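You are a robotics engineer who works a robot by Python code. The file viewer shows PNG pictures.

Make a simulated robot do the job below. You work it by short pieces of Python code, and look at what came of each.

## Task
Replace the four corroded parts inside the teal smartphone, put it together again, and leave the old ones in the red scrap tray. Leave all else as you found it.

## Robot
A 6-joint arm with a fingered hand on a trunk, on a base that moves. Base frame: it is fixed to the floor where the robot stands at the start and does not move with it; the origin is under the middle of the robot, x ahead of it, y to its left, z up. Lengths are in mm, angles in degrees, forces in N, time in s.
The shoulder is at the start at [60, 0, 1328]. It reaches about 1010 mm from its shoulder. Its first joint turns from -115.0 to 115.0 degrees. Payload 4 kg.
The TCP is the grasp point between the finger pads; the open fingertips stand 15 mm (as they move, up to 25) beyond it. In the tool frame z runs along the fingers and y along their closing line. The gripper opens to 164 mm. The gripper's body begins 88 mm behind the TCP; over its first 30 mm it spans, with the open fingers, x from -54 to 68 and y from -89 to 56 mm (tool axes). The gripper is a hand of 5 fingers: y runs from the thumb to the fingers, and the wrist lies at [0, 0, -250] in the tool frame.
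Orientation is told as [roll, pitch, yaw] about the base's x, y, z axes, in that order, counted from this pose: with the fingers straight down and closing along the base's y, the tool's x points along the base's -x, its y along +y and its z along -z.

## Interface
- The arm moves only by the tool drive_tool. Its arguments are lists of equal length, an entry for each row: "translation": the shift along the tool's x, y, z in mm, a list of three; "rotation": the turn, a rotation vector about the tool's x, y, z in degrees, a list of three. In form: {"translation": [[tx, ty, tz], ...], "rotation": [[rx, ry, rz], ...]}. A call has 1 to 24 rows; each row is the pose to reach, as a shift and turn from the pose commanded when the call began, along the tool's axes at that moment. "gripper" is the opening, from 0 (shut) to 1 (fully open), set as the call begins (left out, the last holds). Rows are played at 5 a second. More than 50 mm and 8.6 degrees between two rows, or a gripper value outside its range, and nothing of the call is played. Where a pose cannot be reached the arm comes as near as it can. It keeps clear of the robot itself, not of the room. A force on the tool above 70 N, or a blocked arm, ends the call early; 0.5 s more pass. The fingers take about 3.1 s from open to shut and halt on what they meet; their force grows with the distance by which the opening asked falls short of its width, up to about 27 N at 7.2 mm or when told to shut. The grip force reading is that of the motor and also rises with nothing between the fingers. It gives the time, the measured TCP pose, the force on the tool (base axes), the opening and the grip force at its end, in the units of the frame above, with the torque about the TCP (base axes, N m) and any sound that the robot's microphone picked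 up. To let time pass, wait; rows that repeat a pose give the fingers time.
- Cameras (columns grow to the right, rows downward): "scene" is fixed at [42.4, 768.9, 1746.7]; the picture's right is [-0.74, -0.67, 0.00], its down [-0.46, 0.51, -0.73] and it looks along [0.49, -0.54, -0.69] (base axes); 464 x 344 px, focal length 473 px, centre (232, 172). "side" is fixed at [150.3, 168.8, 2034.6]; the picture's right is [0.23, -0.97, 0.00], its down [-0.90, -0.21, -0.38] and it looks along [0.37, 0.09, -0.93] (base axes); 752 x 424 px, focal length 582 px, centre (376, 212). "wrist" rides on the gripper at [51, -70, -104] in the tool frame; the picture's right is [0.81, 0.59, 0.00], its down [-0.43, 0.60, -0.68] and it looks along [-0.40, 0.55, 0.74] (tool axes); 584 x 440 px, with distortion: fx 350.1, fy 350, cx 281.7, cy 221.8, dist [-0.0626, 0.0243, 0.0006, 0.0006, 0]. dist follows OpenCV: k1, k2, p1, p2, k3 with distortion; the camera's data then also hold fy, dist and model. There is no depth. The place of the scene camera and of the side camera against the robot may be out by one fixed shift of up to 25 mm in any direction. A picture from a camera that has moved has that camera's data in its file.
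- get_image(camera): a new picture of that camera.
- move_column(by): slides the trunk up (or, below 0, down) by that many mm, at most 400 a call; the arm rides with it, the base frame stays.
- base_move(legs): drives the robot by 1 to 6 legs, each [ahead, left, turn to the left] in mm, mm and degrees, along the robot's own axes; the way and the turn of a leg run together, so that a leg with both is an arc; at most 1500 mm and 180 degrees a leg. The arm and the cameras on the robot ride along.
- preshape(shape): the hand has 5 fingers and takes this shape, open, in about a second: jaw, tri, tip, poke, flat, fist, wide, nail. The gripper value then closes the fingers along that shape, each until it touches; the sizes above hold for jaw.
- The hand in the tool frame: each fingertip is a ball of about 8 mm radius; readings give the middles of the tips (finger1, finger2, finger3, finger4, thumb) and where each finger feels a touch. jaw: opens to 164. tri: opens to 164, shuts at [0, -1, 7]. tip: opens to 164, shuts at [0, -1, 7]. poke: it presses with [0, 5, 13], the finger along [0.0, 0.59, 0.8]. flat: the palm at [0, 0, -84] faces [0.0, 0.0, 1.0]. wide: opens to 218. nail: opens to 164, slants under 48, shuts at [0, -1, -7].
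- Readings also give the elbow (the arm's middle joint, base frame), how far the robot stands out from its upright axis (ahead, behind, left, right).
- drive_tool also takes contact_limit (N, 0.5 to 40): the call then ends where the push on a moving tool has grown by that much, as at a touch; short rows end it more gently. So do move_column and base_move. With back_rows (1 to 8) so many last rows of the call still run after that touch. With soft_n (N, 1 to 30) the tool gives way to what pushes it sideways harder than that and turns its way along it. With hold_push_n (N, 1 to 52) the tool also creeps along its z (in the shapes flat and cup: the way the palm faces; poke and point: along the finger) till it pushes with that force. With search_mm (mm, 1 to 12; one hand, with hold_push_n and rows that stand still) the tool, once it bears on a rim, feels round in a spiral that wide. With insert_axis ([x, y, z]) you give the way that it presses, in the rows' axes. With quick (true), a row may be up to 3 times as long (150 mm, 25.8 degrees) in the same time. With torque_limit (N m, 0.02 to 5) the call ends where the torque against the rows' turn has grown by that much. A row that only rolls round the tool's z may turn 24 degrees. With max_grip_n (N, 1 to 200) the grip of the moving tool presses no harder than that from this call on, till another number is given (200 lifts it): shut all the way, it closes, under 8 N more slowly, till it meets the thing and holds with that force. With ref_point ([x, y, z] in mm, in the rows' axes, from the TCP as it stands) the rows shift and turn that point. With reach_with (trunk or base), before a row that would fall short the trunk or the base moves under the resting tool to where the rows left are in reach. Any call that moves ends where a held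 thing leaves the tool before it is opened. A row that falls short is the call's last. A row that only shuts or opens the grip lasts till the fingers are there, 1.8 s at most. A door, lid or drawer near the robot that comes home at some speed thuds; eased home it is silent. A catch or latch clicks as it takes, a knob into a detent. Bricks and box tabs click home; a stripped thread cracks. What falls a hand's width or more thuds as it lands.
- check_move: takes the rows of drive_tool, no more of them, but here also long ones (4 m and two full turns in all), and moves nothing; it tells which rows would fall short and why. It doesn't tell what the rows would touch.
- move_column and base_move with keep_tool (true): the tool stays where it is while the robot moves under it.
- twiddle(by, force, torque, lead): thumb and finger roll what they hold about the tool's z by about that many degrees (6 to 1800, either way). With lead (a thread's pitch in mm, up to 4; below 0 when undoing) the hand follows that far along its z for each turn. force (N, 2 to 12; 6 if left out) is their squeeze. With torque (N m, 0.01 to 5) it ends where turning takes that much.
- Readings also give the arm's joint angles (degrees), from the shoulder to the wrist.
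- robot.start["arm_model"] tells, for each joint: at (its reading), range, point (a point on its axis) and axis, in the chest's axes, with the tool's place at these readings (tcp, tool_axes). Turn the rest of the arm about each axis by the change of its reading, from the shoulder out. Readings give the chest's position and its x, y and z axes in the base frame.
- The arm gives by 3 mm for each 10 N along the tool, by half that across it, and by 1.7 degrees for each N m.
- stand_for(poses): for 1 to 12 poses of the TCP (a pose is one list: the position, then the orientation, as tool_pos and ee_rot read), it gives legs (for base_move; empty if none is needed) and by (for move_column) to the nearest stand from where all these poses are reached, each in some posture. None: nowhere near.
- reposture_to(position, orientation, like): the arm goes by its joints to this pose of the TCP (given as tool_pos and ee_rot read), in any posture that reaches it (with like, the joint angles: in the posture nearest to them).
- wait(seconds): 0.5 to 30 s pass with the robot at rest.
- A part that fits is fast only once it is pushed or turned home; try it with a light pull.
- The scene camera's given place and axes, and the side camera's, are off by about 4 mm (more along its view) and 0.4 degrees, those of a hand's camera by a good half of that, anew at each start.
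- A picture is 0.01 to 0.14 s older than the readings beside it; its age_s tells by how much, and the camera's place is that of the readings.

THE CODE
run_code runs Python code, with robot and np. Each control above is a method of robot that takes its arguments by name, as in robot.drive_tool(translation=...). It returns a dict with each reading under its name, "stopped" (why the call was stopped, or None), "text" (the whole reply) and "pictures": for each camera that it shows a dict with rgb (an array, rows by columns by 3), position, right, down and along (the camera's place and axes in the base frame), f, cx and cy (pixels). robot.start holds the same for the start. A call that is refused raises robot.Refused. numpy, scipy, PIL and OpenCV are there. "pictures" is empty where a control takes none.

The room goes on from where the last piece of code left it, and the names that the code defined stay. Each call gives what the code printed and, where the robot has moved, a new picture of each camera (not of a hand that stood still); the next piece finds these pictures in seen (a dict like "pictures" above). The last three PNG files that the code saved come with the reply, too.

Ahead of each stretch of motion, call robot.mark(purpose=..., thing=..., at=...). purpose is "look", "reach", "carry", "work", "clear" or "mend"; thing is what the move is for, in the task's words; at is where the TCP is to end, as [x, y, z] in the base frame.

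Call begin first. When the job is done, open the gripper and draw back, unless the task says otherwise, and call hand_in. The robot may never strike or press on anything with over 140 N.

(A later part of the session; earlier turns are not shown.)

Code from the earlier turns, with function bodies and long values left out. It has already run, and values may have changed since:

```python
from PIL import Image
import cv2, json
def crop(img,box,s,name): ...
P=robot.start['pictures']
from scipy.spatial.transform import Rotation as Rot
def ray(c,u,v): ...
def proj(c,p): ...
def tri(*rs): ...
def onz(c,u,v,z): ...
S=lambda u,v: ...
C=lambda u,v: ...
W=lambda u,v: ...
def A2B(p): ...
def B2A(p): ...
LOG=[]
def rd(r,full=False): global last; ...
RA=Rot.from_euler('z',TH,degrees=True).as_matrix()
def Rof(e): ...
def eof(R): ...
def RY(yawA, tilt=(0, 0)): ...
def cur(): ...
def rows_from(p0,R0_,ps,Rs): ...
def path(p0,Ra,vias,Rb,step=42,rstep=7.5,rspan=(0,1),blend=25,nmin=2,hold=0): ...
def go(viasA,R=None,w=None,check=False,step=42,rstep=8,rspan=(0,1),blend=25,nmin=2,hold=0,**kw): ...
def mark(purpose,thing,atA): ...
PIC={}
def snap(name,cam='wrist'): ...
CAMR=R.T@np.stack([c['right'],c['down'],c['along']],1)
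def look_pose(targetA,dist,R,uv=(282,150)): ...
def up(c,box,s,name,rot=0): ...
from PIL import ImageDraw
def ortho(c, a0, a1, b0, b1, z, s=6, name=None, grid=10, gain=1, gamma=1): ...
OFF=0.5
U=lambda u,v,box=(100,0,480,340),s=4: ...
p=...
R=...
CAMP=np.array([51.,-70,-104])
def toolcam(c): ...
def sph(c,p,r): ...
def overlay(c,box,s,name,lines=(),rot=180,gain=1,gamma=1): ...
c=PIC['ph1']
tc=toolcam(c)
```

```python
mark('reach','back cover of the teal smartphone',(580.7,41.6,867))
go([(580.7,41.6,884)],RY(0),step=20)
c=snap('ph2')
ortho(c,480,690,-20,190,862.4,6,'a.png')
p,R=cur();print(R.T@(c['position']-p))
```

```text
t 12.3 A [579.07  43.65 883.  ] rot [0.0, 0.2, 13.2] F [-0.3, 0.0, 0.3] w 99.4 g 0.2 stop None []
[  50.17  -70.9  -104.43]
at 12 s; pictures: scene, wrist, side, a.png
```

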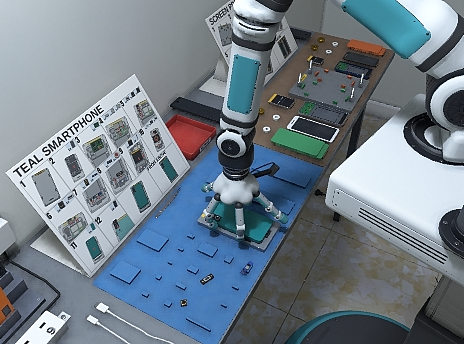

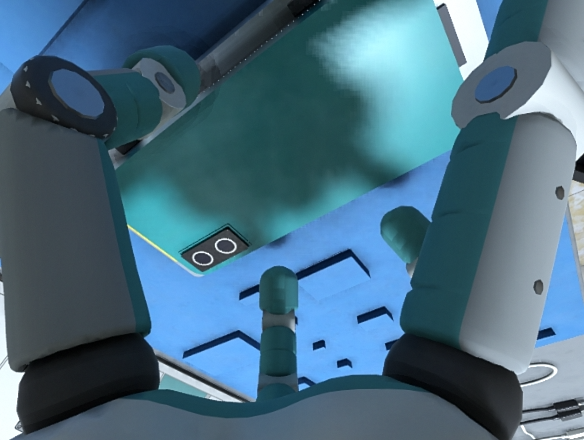

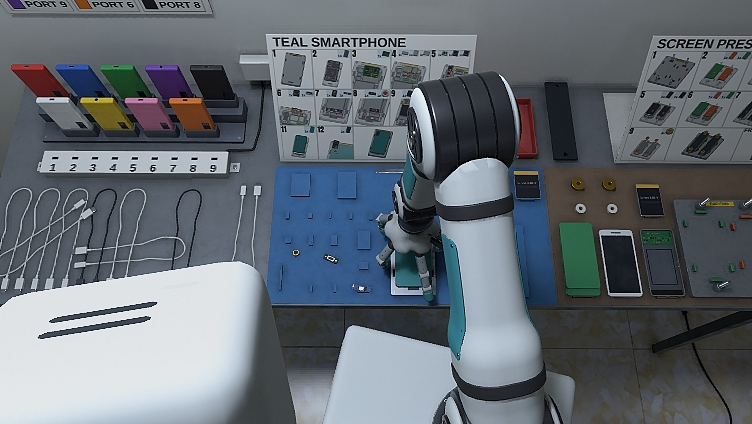

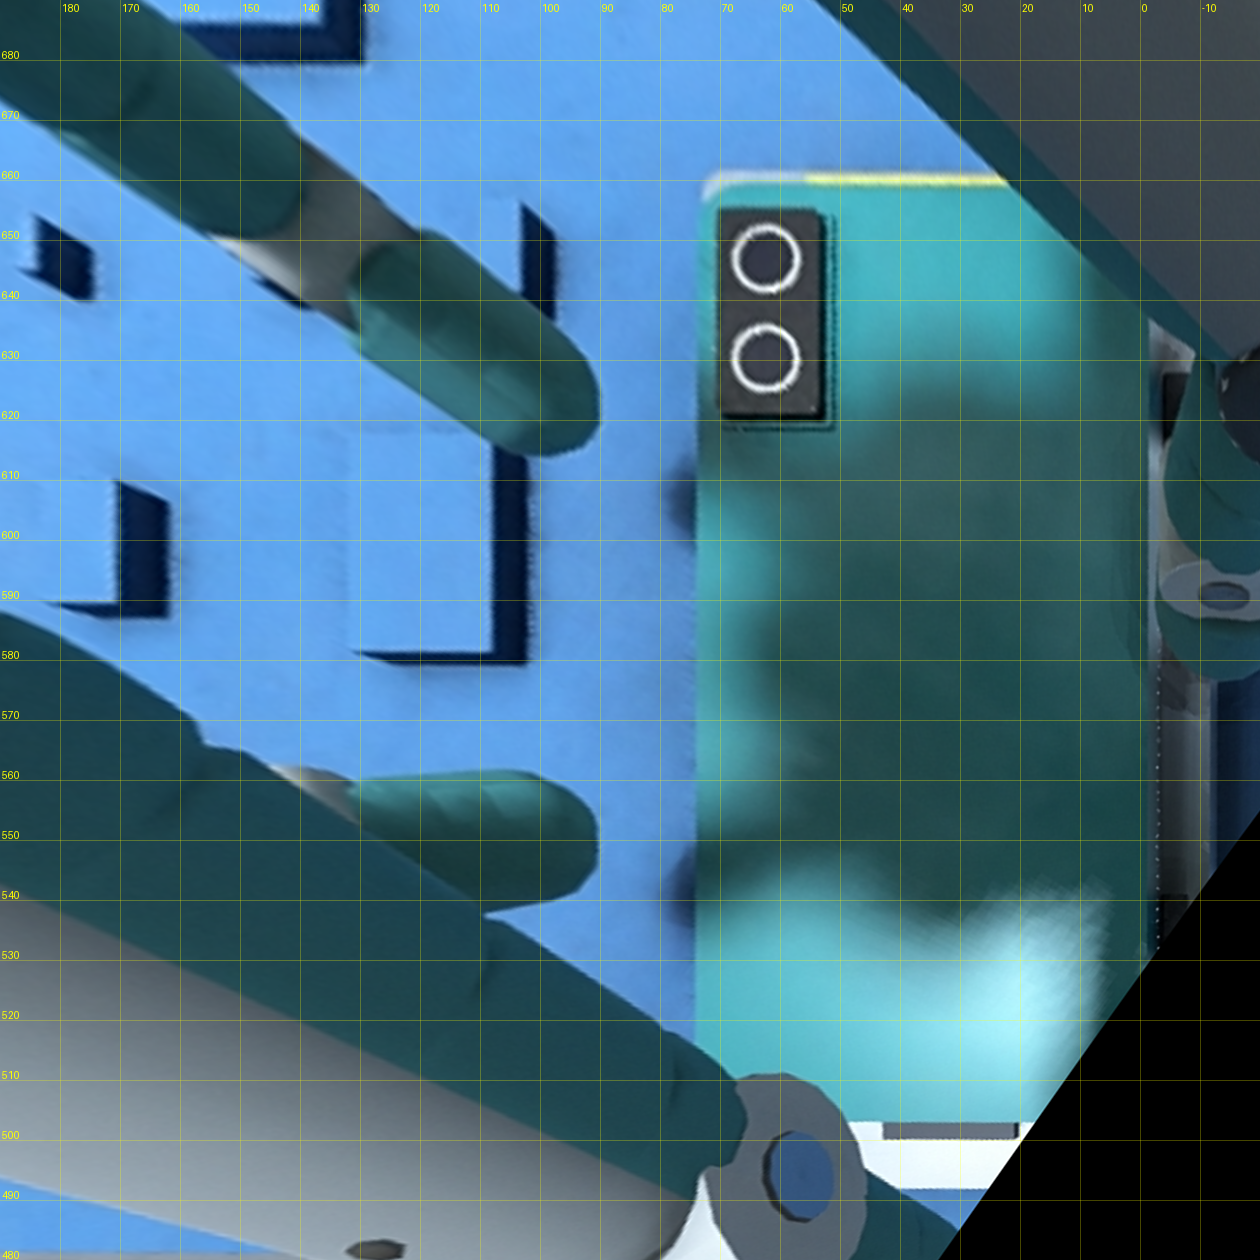

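```python
Ms=[]
for k in ['w0','w1','card1','card2','ph1','ph2']:
    c=PIC[k];R=Rof(c['ee_rot']); Ms.append(R.T@np.stack([c['right'],c['down'],c['along']],1))
CAMR=Rot.from_matrix(Ms).mean().as_matrix(); print(np.array2string(CAMR,precision=4))
CAMP=np.array([50.9,-70,-104.])
def tool_of(c):
    Rc=Rot.from_matrix(np.stack([c['right'],c['down'],c['along']],1)).as_matrix()
    R=Rc@CAMR.T; return np.array(c['position'])-R@CAMP,R
def cur():
    return tool_of(robot.get_image(camera='wrist')['pictures']['wrist'])
def showpose(p,R): return 'A %s rot %s'%(B2A(p),eof(RA.T@R))
def rd(r,full=False):
    global last
    last=r; LOG.append({k:v for k,v in r.items() if k!='pictures'})
    known=('time','tool_pos','ee_rot','force:','moment','width','grasp_force','shape','fingertips','joint','elbow','trunk travel','robot x','stands out','chest')
    ex=[l for l in r['text'].split('\n') if not l.startswith(known)]
    print('t',r['time'],showpose(*cur()),'read',B2A(r['tool_pos']),'F',B2A(r['force']),'M',B2A(r['moment']),'w',r['width'],'g',r['grasp_force'],ex)
    if full: print(r['text'])
    return r
for k in ['ph1','ph2']: print(showpose(*tool_of(PIC[k])))
def still(n=2,w=None,**kw):
    if w is not None: kw['gripper']=float(np.clip(w/164,0,1))
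    return rd(robot.drive_tool(translation=[[0,0,0]]*n,rotation=[[0,0,0]]*n,**kw))
go([(580.9,41.4,867.6)],RY(0),step=8,contact_limit=5)
c=snap('cov_pre')
still(1,w=0,max_grip_n=14)
print(last['fingertips'])
c=snap('cov_grip')
up(c,(100,0,480,340),4,'a.png',180)
```

```text
[[ 0.8096 -0.4321 -0.3973]
 [ 0.587   0.5958  0.5482]
 [-0.0002 -0.677   0.736 ]]
A [579.81  49.23 925.6 ] rot [ 0.24 -0.45 -0.08]
A [580.06  42.6  883.45] rot [-0.05  0.11 -0.17]
t 13.3 A [580.65  42.03 866.93] rot [-0.12  0.14  0.38] read [580.25  42.97 866.9 ] F [-0.45 -0.61  0.7 ] M [-0.02 -0.01 -0.01] w 99.6 g 0.0 []
t 14.4 A [581.1   43.43 868.29] rot [-0.05  0.28  0.38] read [581.2   42.23 867.5 ] F [0.56 0.18 2.1 ] M [ 0.04 -0.01 -0.02] w 86.9 g 14.0 ['mean force: [-0.14, 0.23, 1.07]', 'touch: [-, [32.4, 40.2, 14.5], [-32.8, 39.2, 15.3], -, [-0.2, -46.7, 8.0]]']
[[110.3, -36.2, -8.6], [30.0, 42.2, 6.9], [-30.6, 40.5, 6.6], [-110.5, -35.4, -8.1], [0.0, -51.4, 5.9]]
at 14 s; pictures: scene, wrist, side, a.png
```

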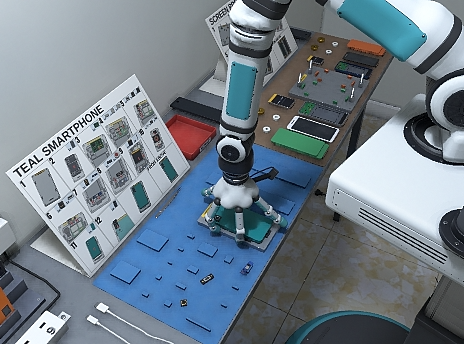

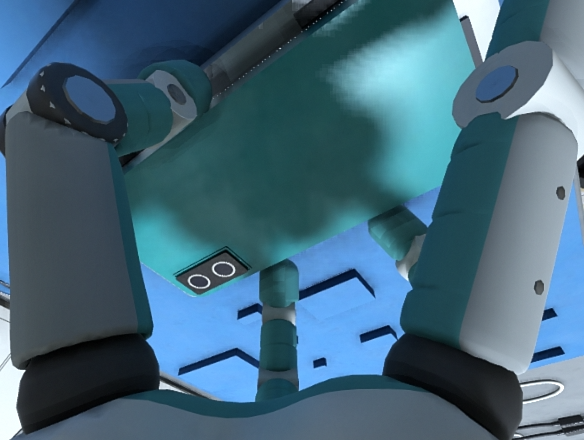

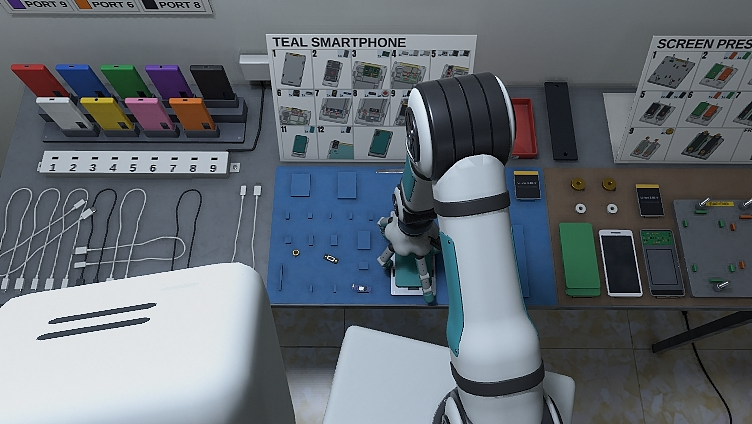

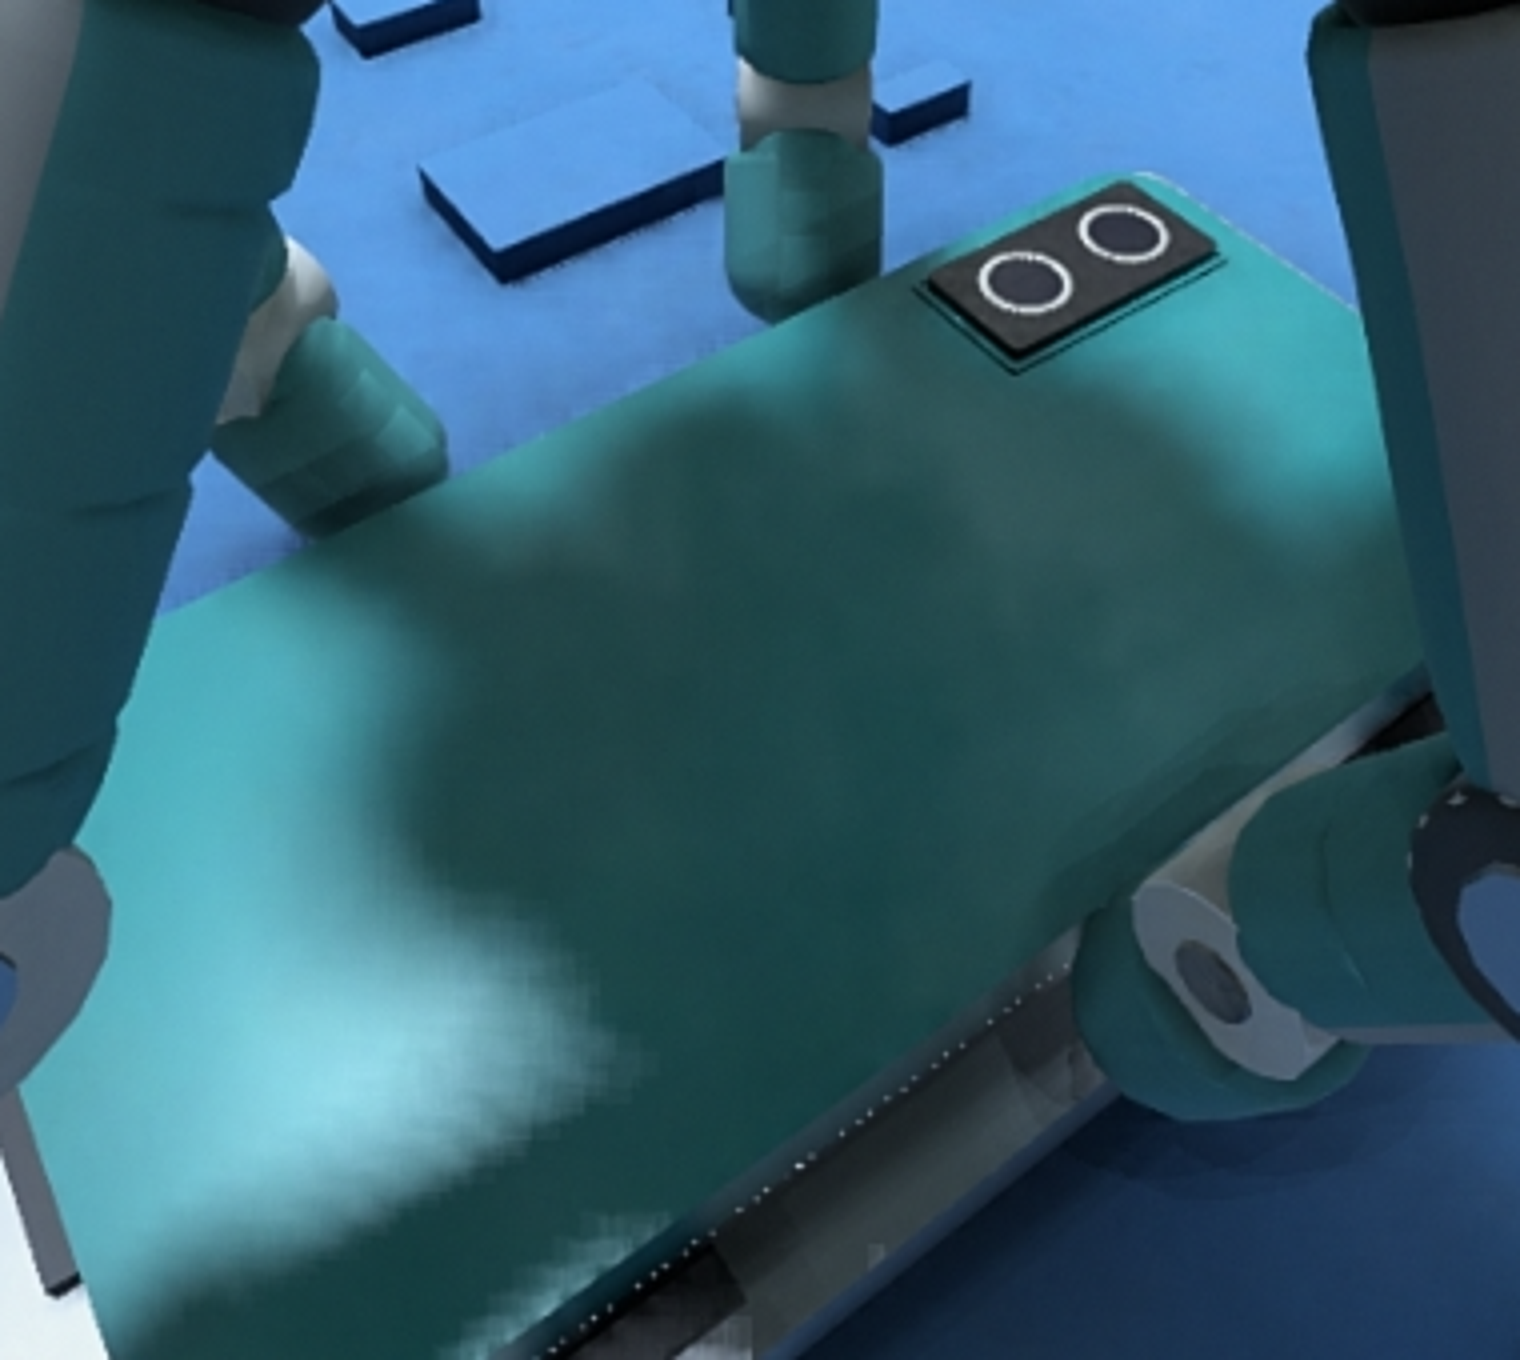

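```python
def rel(dA,n=4,w=None,hold=0,**kw):
    p,R=cur(); d=R.T@A2B(dA)
    T=[(d*(i+1)/n).tolist() for i in range(n)]; T+= [T[-1]]*hold
    if w is not None: kw['gripper']=float(np.clip(w/164,0,1))
    return rd(robot.drive_tool(translation=T,rotation=[[0,0,0]]*len(T),**kw))
mark('work','back cover of the teal smartphone',(581,42,882))
rel((0,0,14),8,contact_limit=16)
print(last['fingertips'])
c=snap('cov_lift')
up(c,(100,0,480,340),4,'a.png',180)
```

```text
t 16.4 A [580.77  41.56 879.91] rot [-0.14  0.36  0.38] read [579.58  42.3  877.8 ] F [ 0.13 -0.75 -6.3 ] M [-0.01  0.06 -0.06] w 69.4 g 14.3 ['touch: [-, [25.1, 31.6, 13.7], [-24.6, 30.2, 13.5], -, [-3.7, -44.4, 14.8]]']
[[100.4, -31.4, -0.8], [21.6, 33.8, 4.5], [-22.1, 35.0, 4.7], [-100.0, -32.0, -0.2], [0.3, -42.2, 5.4]]
at 16 s; pictures: scene, wrist, side, a.png
```

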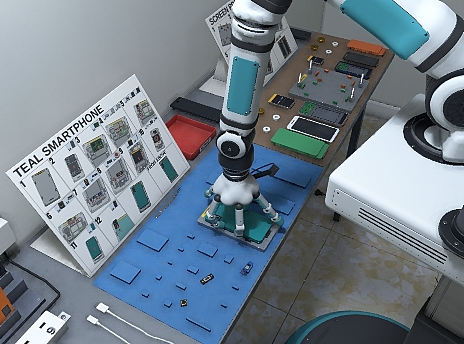

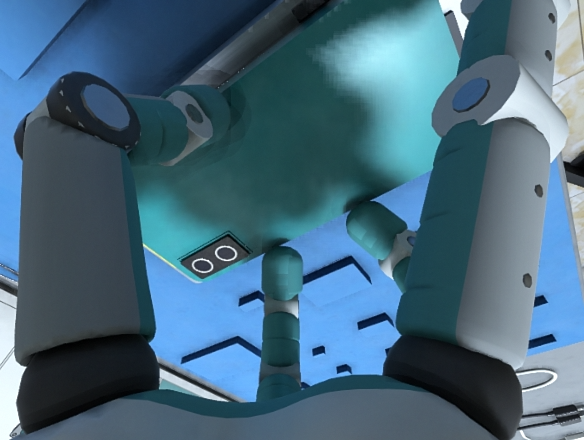

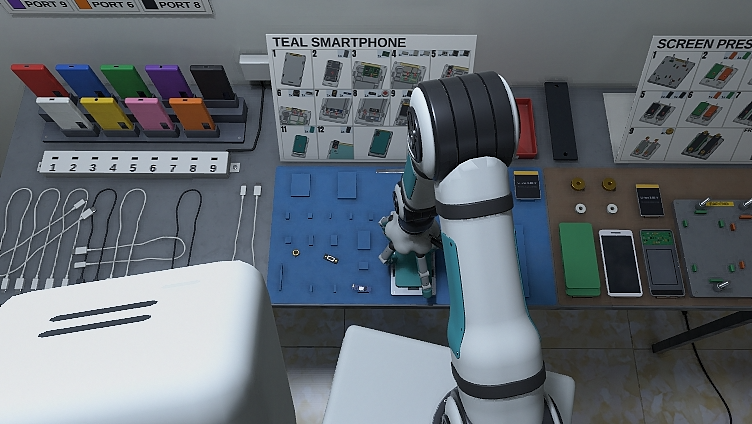

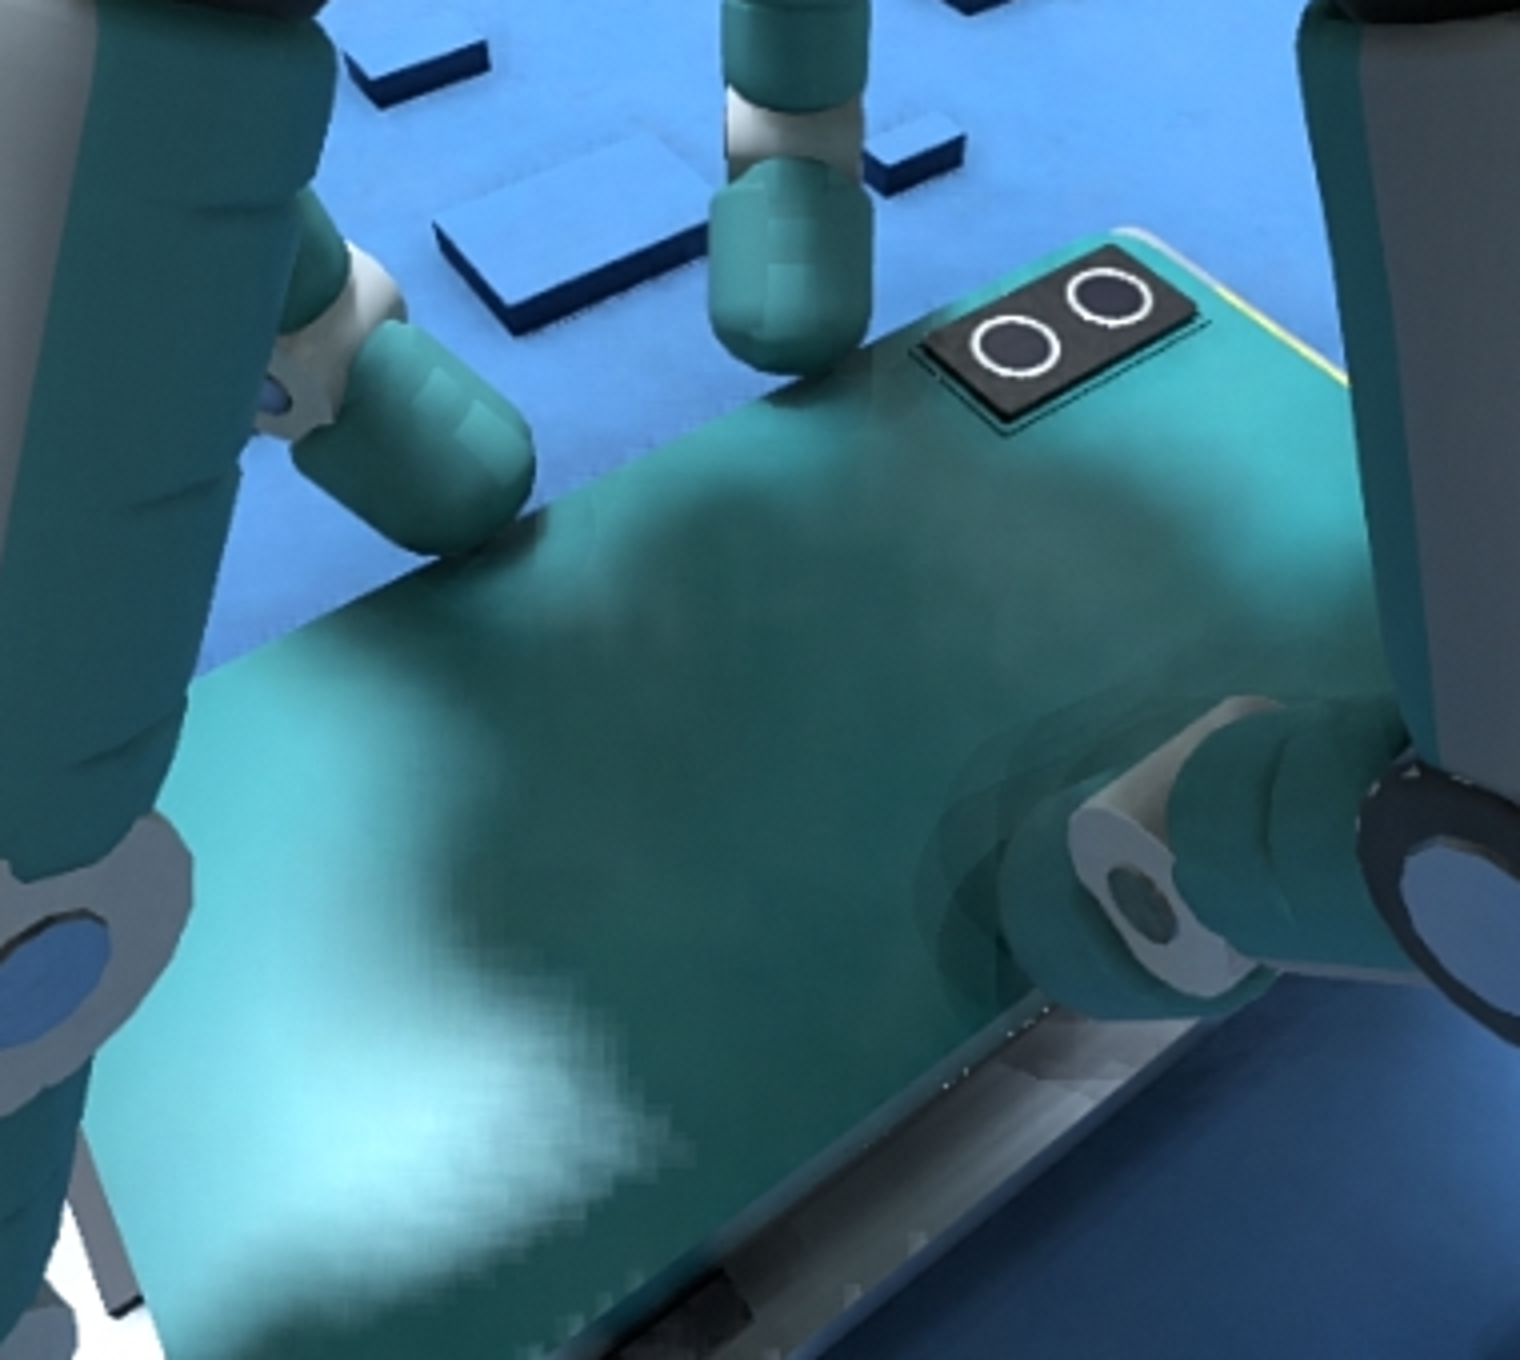

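```python
ims=[ortho(PIC[k],570,670,40,140,864,6,'') for k in ['ph1','ph2','cov_pre','cov_grip','cov_lift']]
I=Image.new('RGB',(1800,1200))
for i,m in enumerate(ims): I.paste(m,((i%3)*600,(i//3)*600))
I.save('a.png')
up(PIC['w0'],(300,265,415,355),12,'b.png',180)
crop(P['scene']['rgb'],(190,190,290,260),14,'c.png')
```

```text
at 16 s; pictures: a.png, b.png, c.png
```

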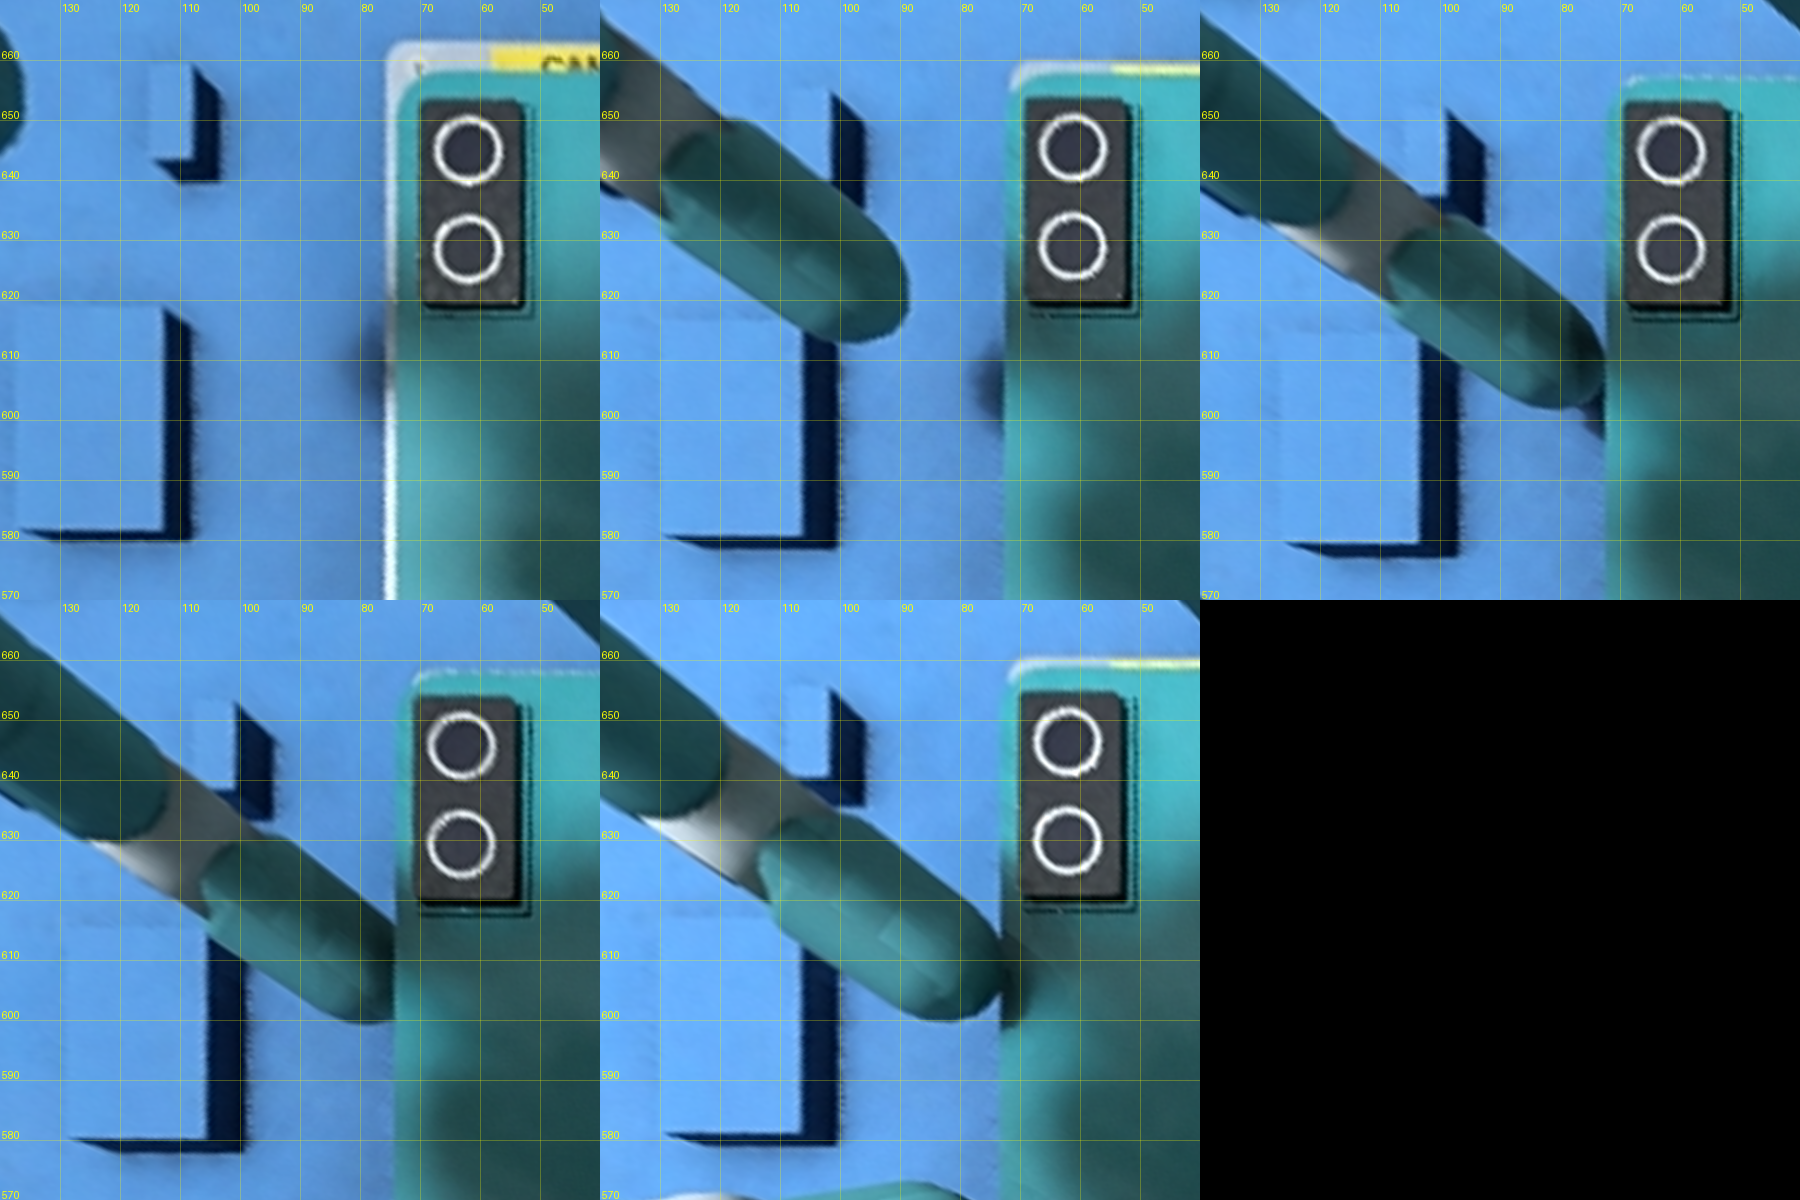

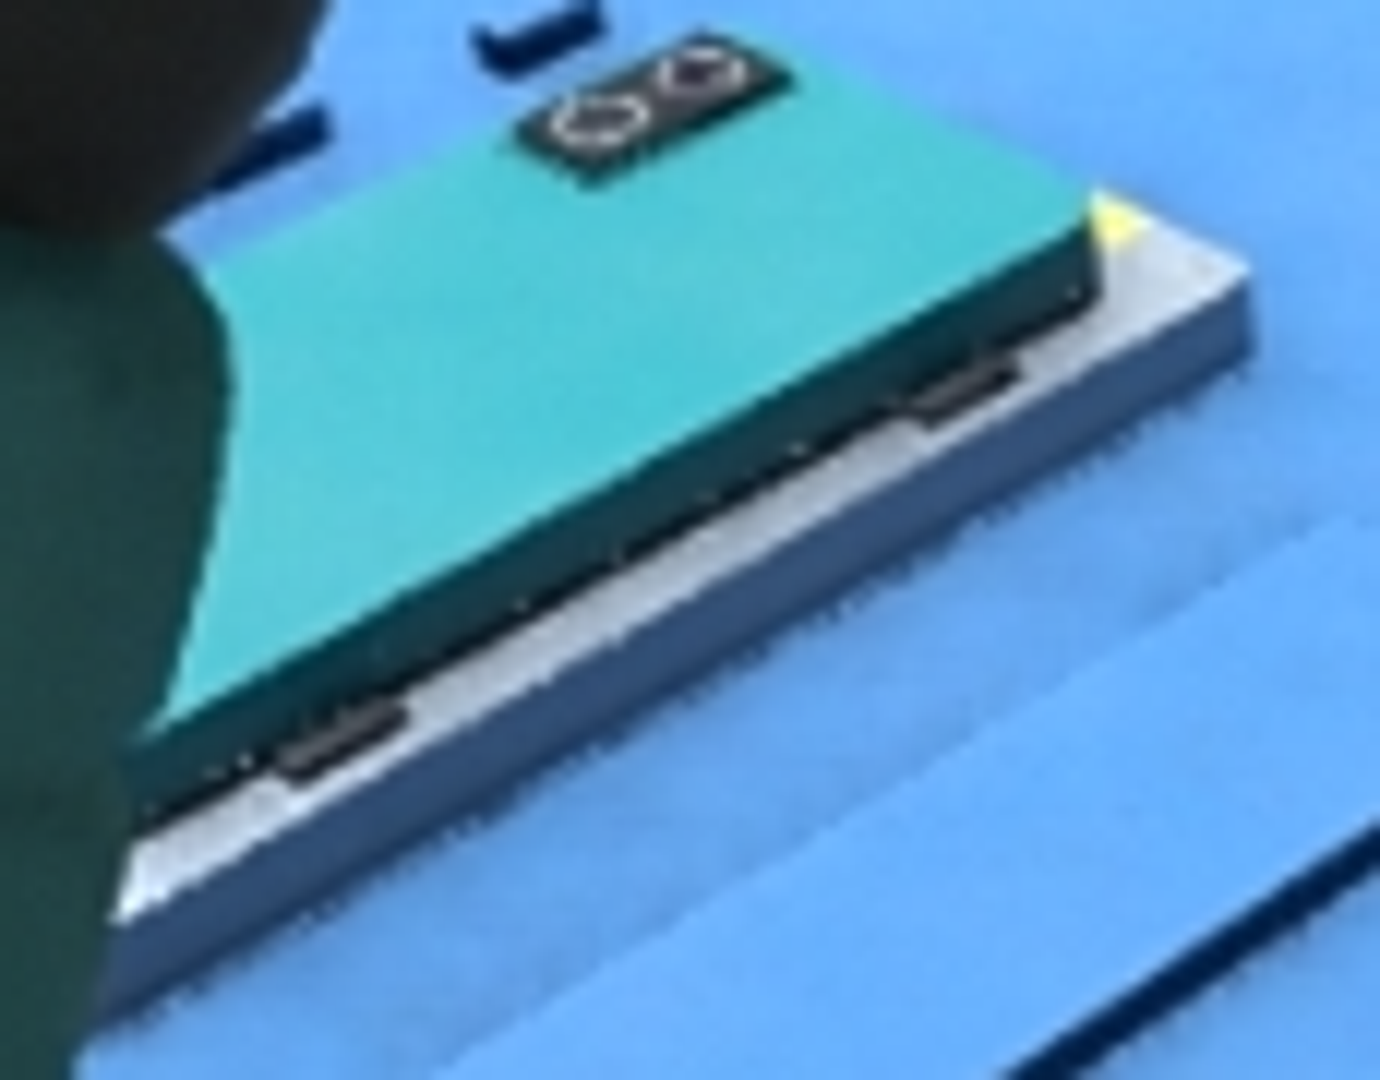

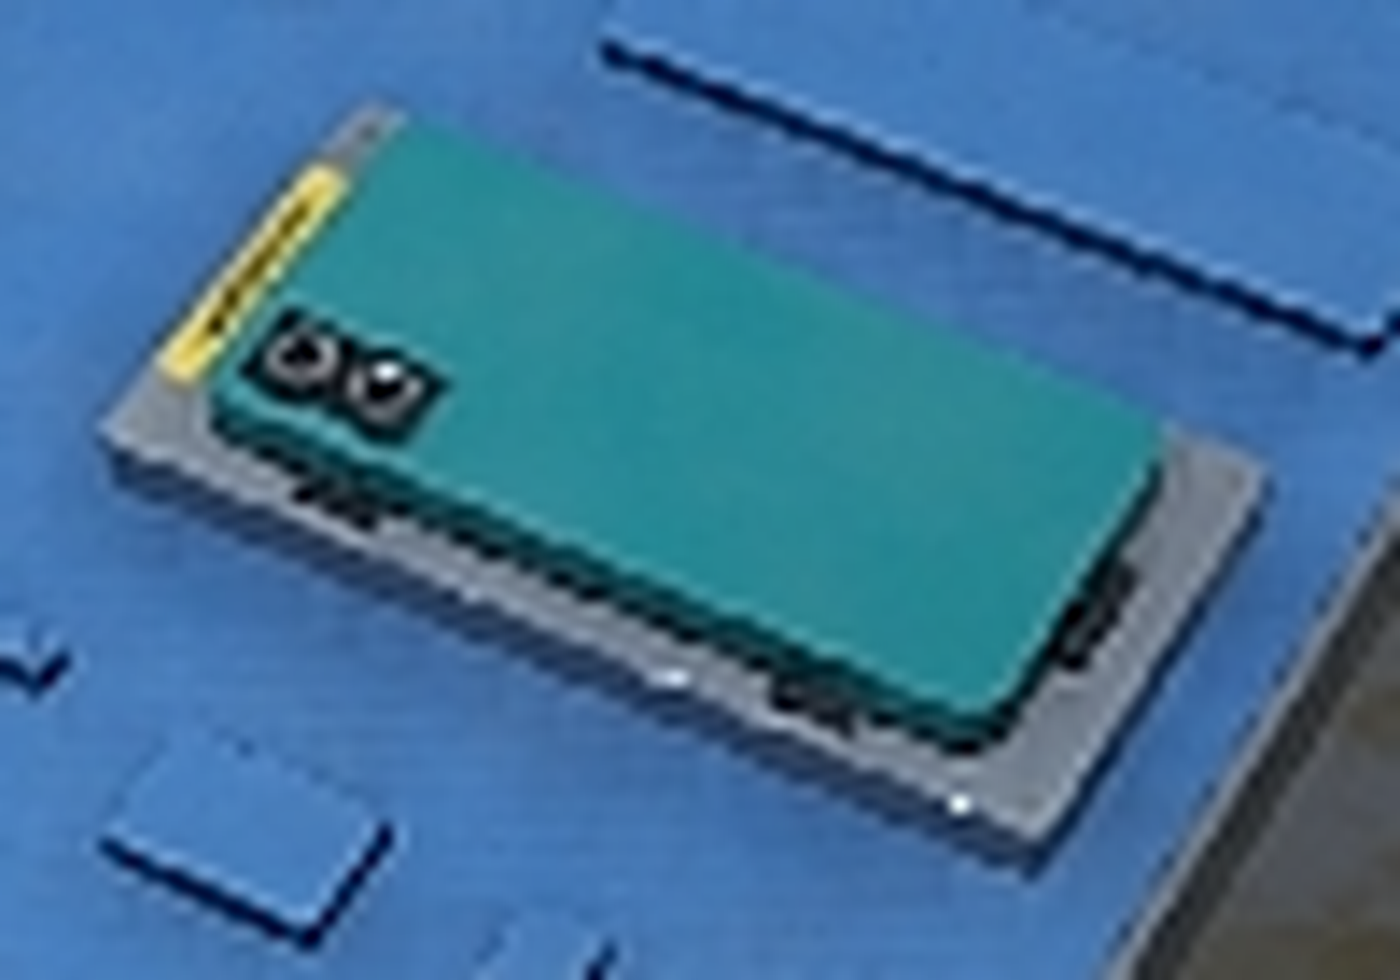

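```python
mark('mend','back cover of the teal smartphone',(580.7,41.5,867.5))
rd(robot.preshape(shape='tri'))
go([(580.7,41.6,867.5)],RY(0),w=100,nmin=7)
print(last['fingertips'])
c=snap('cov_pre2')
still(1,w=0,max_grip_n=27)
print(last['fingertips'])
c=snap('cov_grip2')
up(c,(100,0,480,340),4,'a.png',180)
```

```text
t 17.4 A [582.37  41.87 882.33] rot [-0.08  0.2   0.36] read [580.77  42.12 880.8 ] F [-0.33  0.8   0.8 ] M [ 0.    0.01 -0.07] w 152.0 g 0.1 []
t 19.4 A [578.87  43.46 866.36] rot [-0.13  0.32 -0.02] read [579.2   41.57 868.6 ] F [ 0.78 -0.18  0.9 ] M [ 0.04 -0.04 -0.01] w 100.4 g 0.1 []
[[112.0, -37.8, -10.8], [33.7, 45.4, 5.6], [-33.4, 46.6, 6.4], [-112.5, -37.0, -11.2], [0.2, -59.1, 7.2]]
t 20.4 A [578.82  41.78 868.16] rot [ 0.09 -0.17 -0.06] read [579.39  41.52 867.5 ] F [0.28 2.91 3.2 ] M [0.09 0.01 0.  ] w 92.7 g 0.1 ['mean force: [-0.31, 0.32, 1.54]', 'touch: [-, [30.8, 39.0, 14.1], [-30.8, 39.4, 13.6], -, [0.0, -54.6, 12.7]]']
[[112.9, -36.2, -11.6], [29.9, 42.0, 6.7], [-29.5, 42.3, 6.5], [-112.7, -35.6, -10.7], [0.4, -57.6, 6.5]]
at 20 s; pictures: scene, wrist, side, a.png
```

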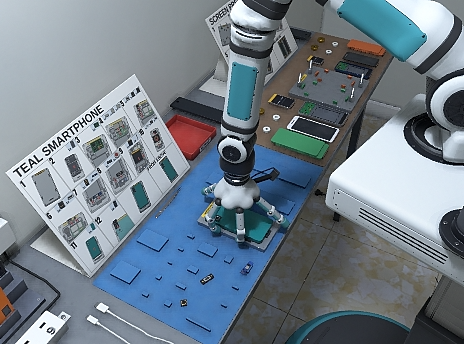

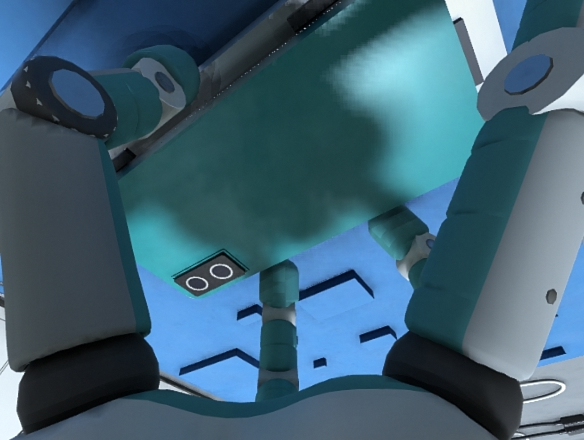

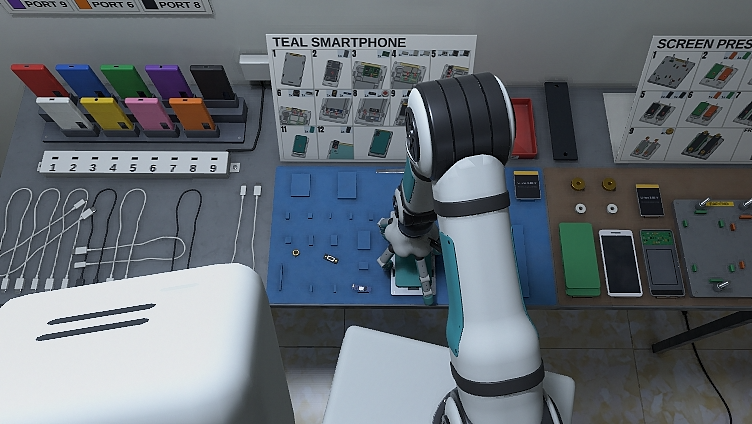

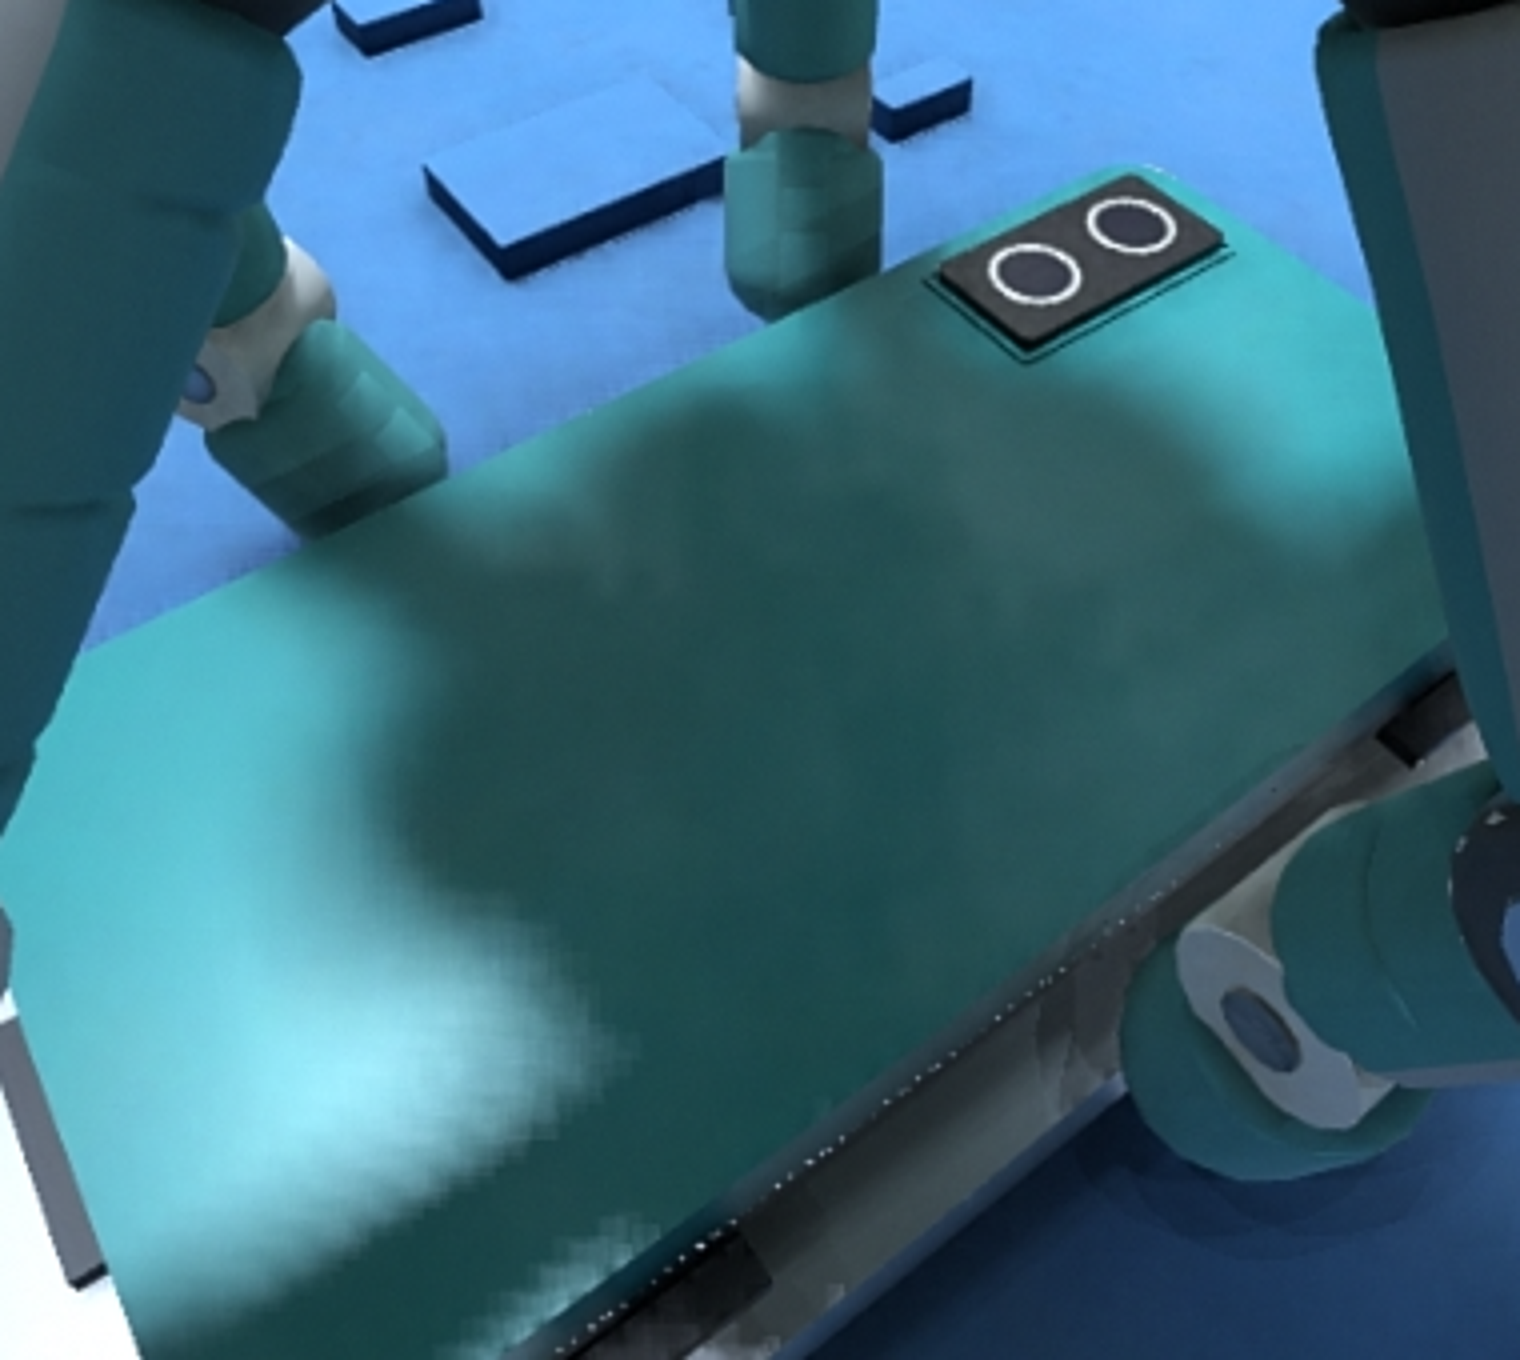

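```python
rel((1.0,-2.2,1.8),2,hold=5,w=0,max_grip_n=27)
print(last['fingertips'])
c=snap('cov_grip2')
up(c,(100,0,480,340),4,'a.png',180)
```

```text
t 22.2 A [579.47  41.18 867.8 ] rot [ 0.33 -0.11 -0.12] read [578.77  40.64 868.4 ] F [-0.69  6.64 -3.7 ] M [ 0.23  0.02 -0.05] w 84.6 g 27.0 ['mean force: [-2.72, 6.88, -3.37]', 'touch: [-, [26.9, 39.9, 14.9], [-26.9, 39.5, 15.1], -, [-0.3, -50.9, 11.7]]']
[[96.3, -31.0, 1.9], [23.4, 43.3, 6.5], [-23.4, 42.3, 5.8], [-91.9, -29.7, 4.1], [0.1, -51.0, 6.2]]
at 22 s; pictures: scene, wrist, side, a.png
```

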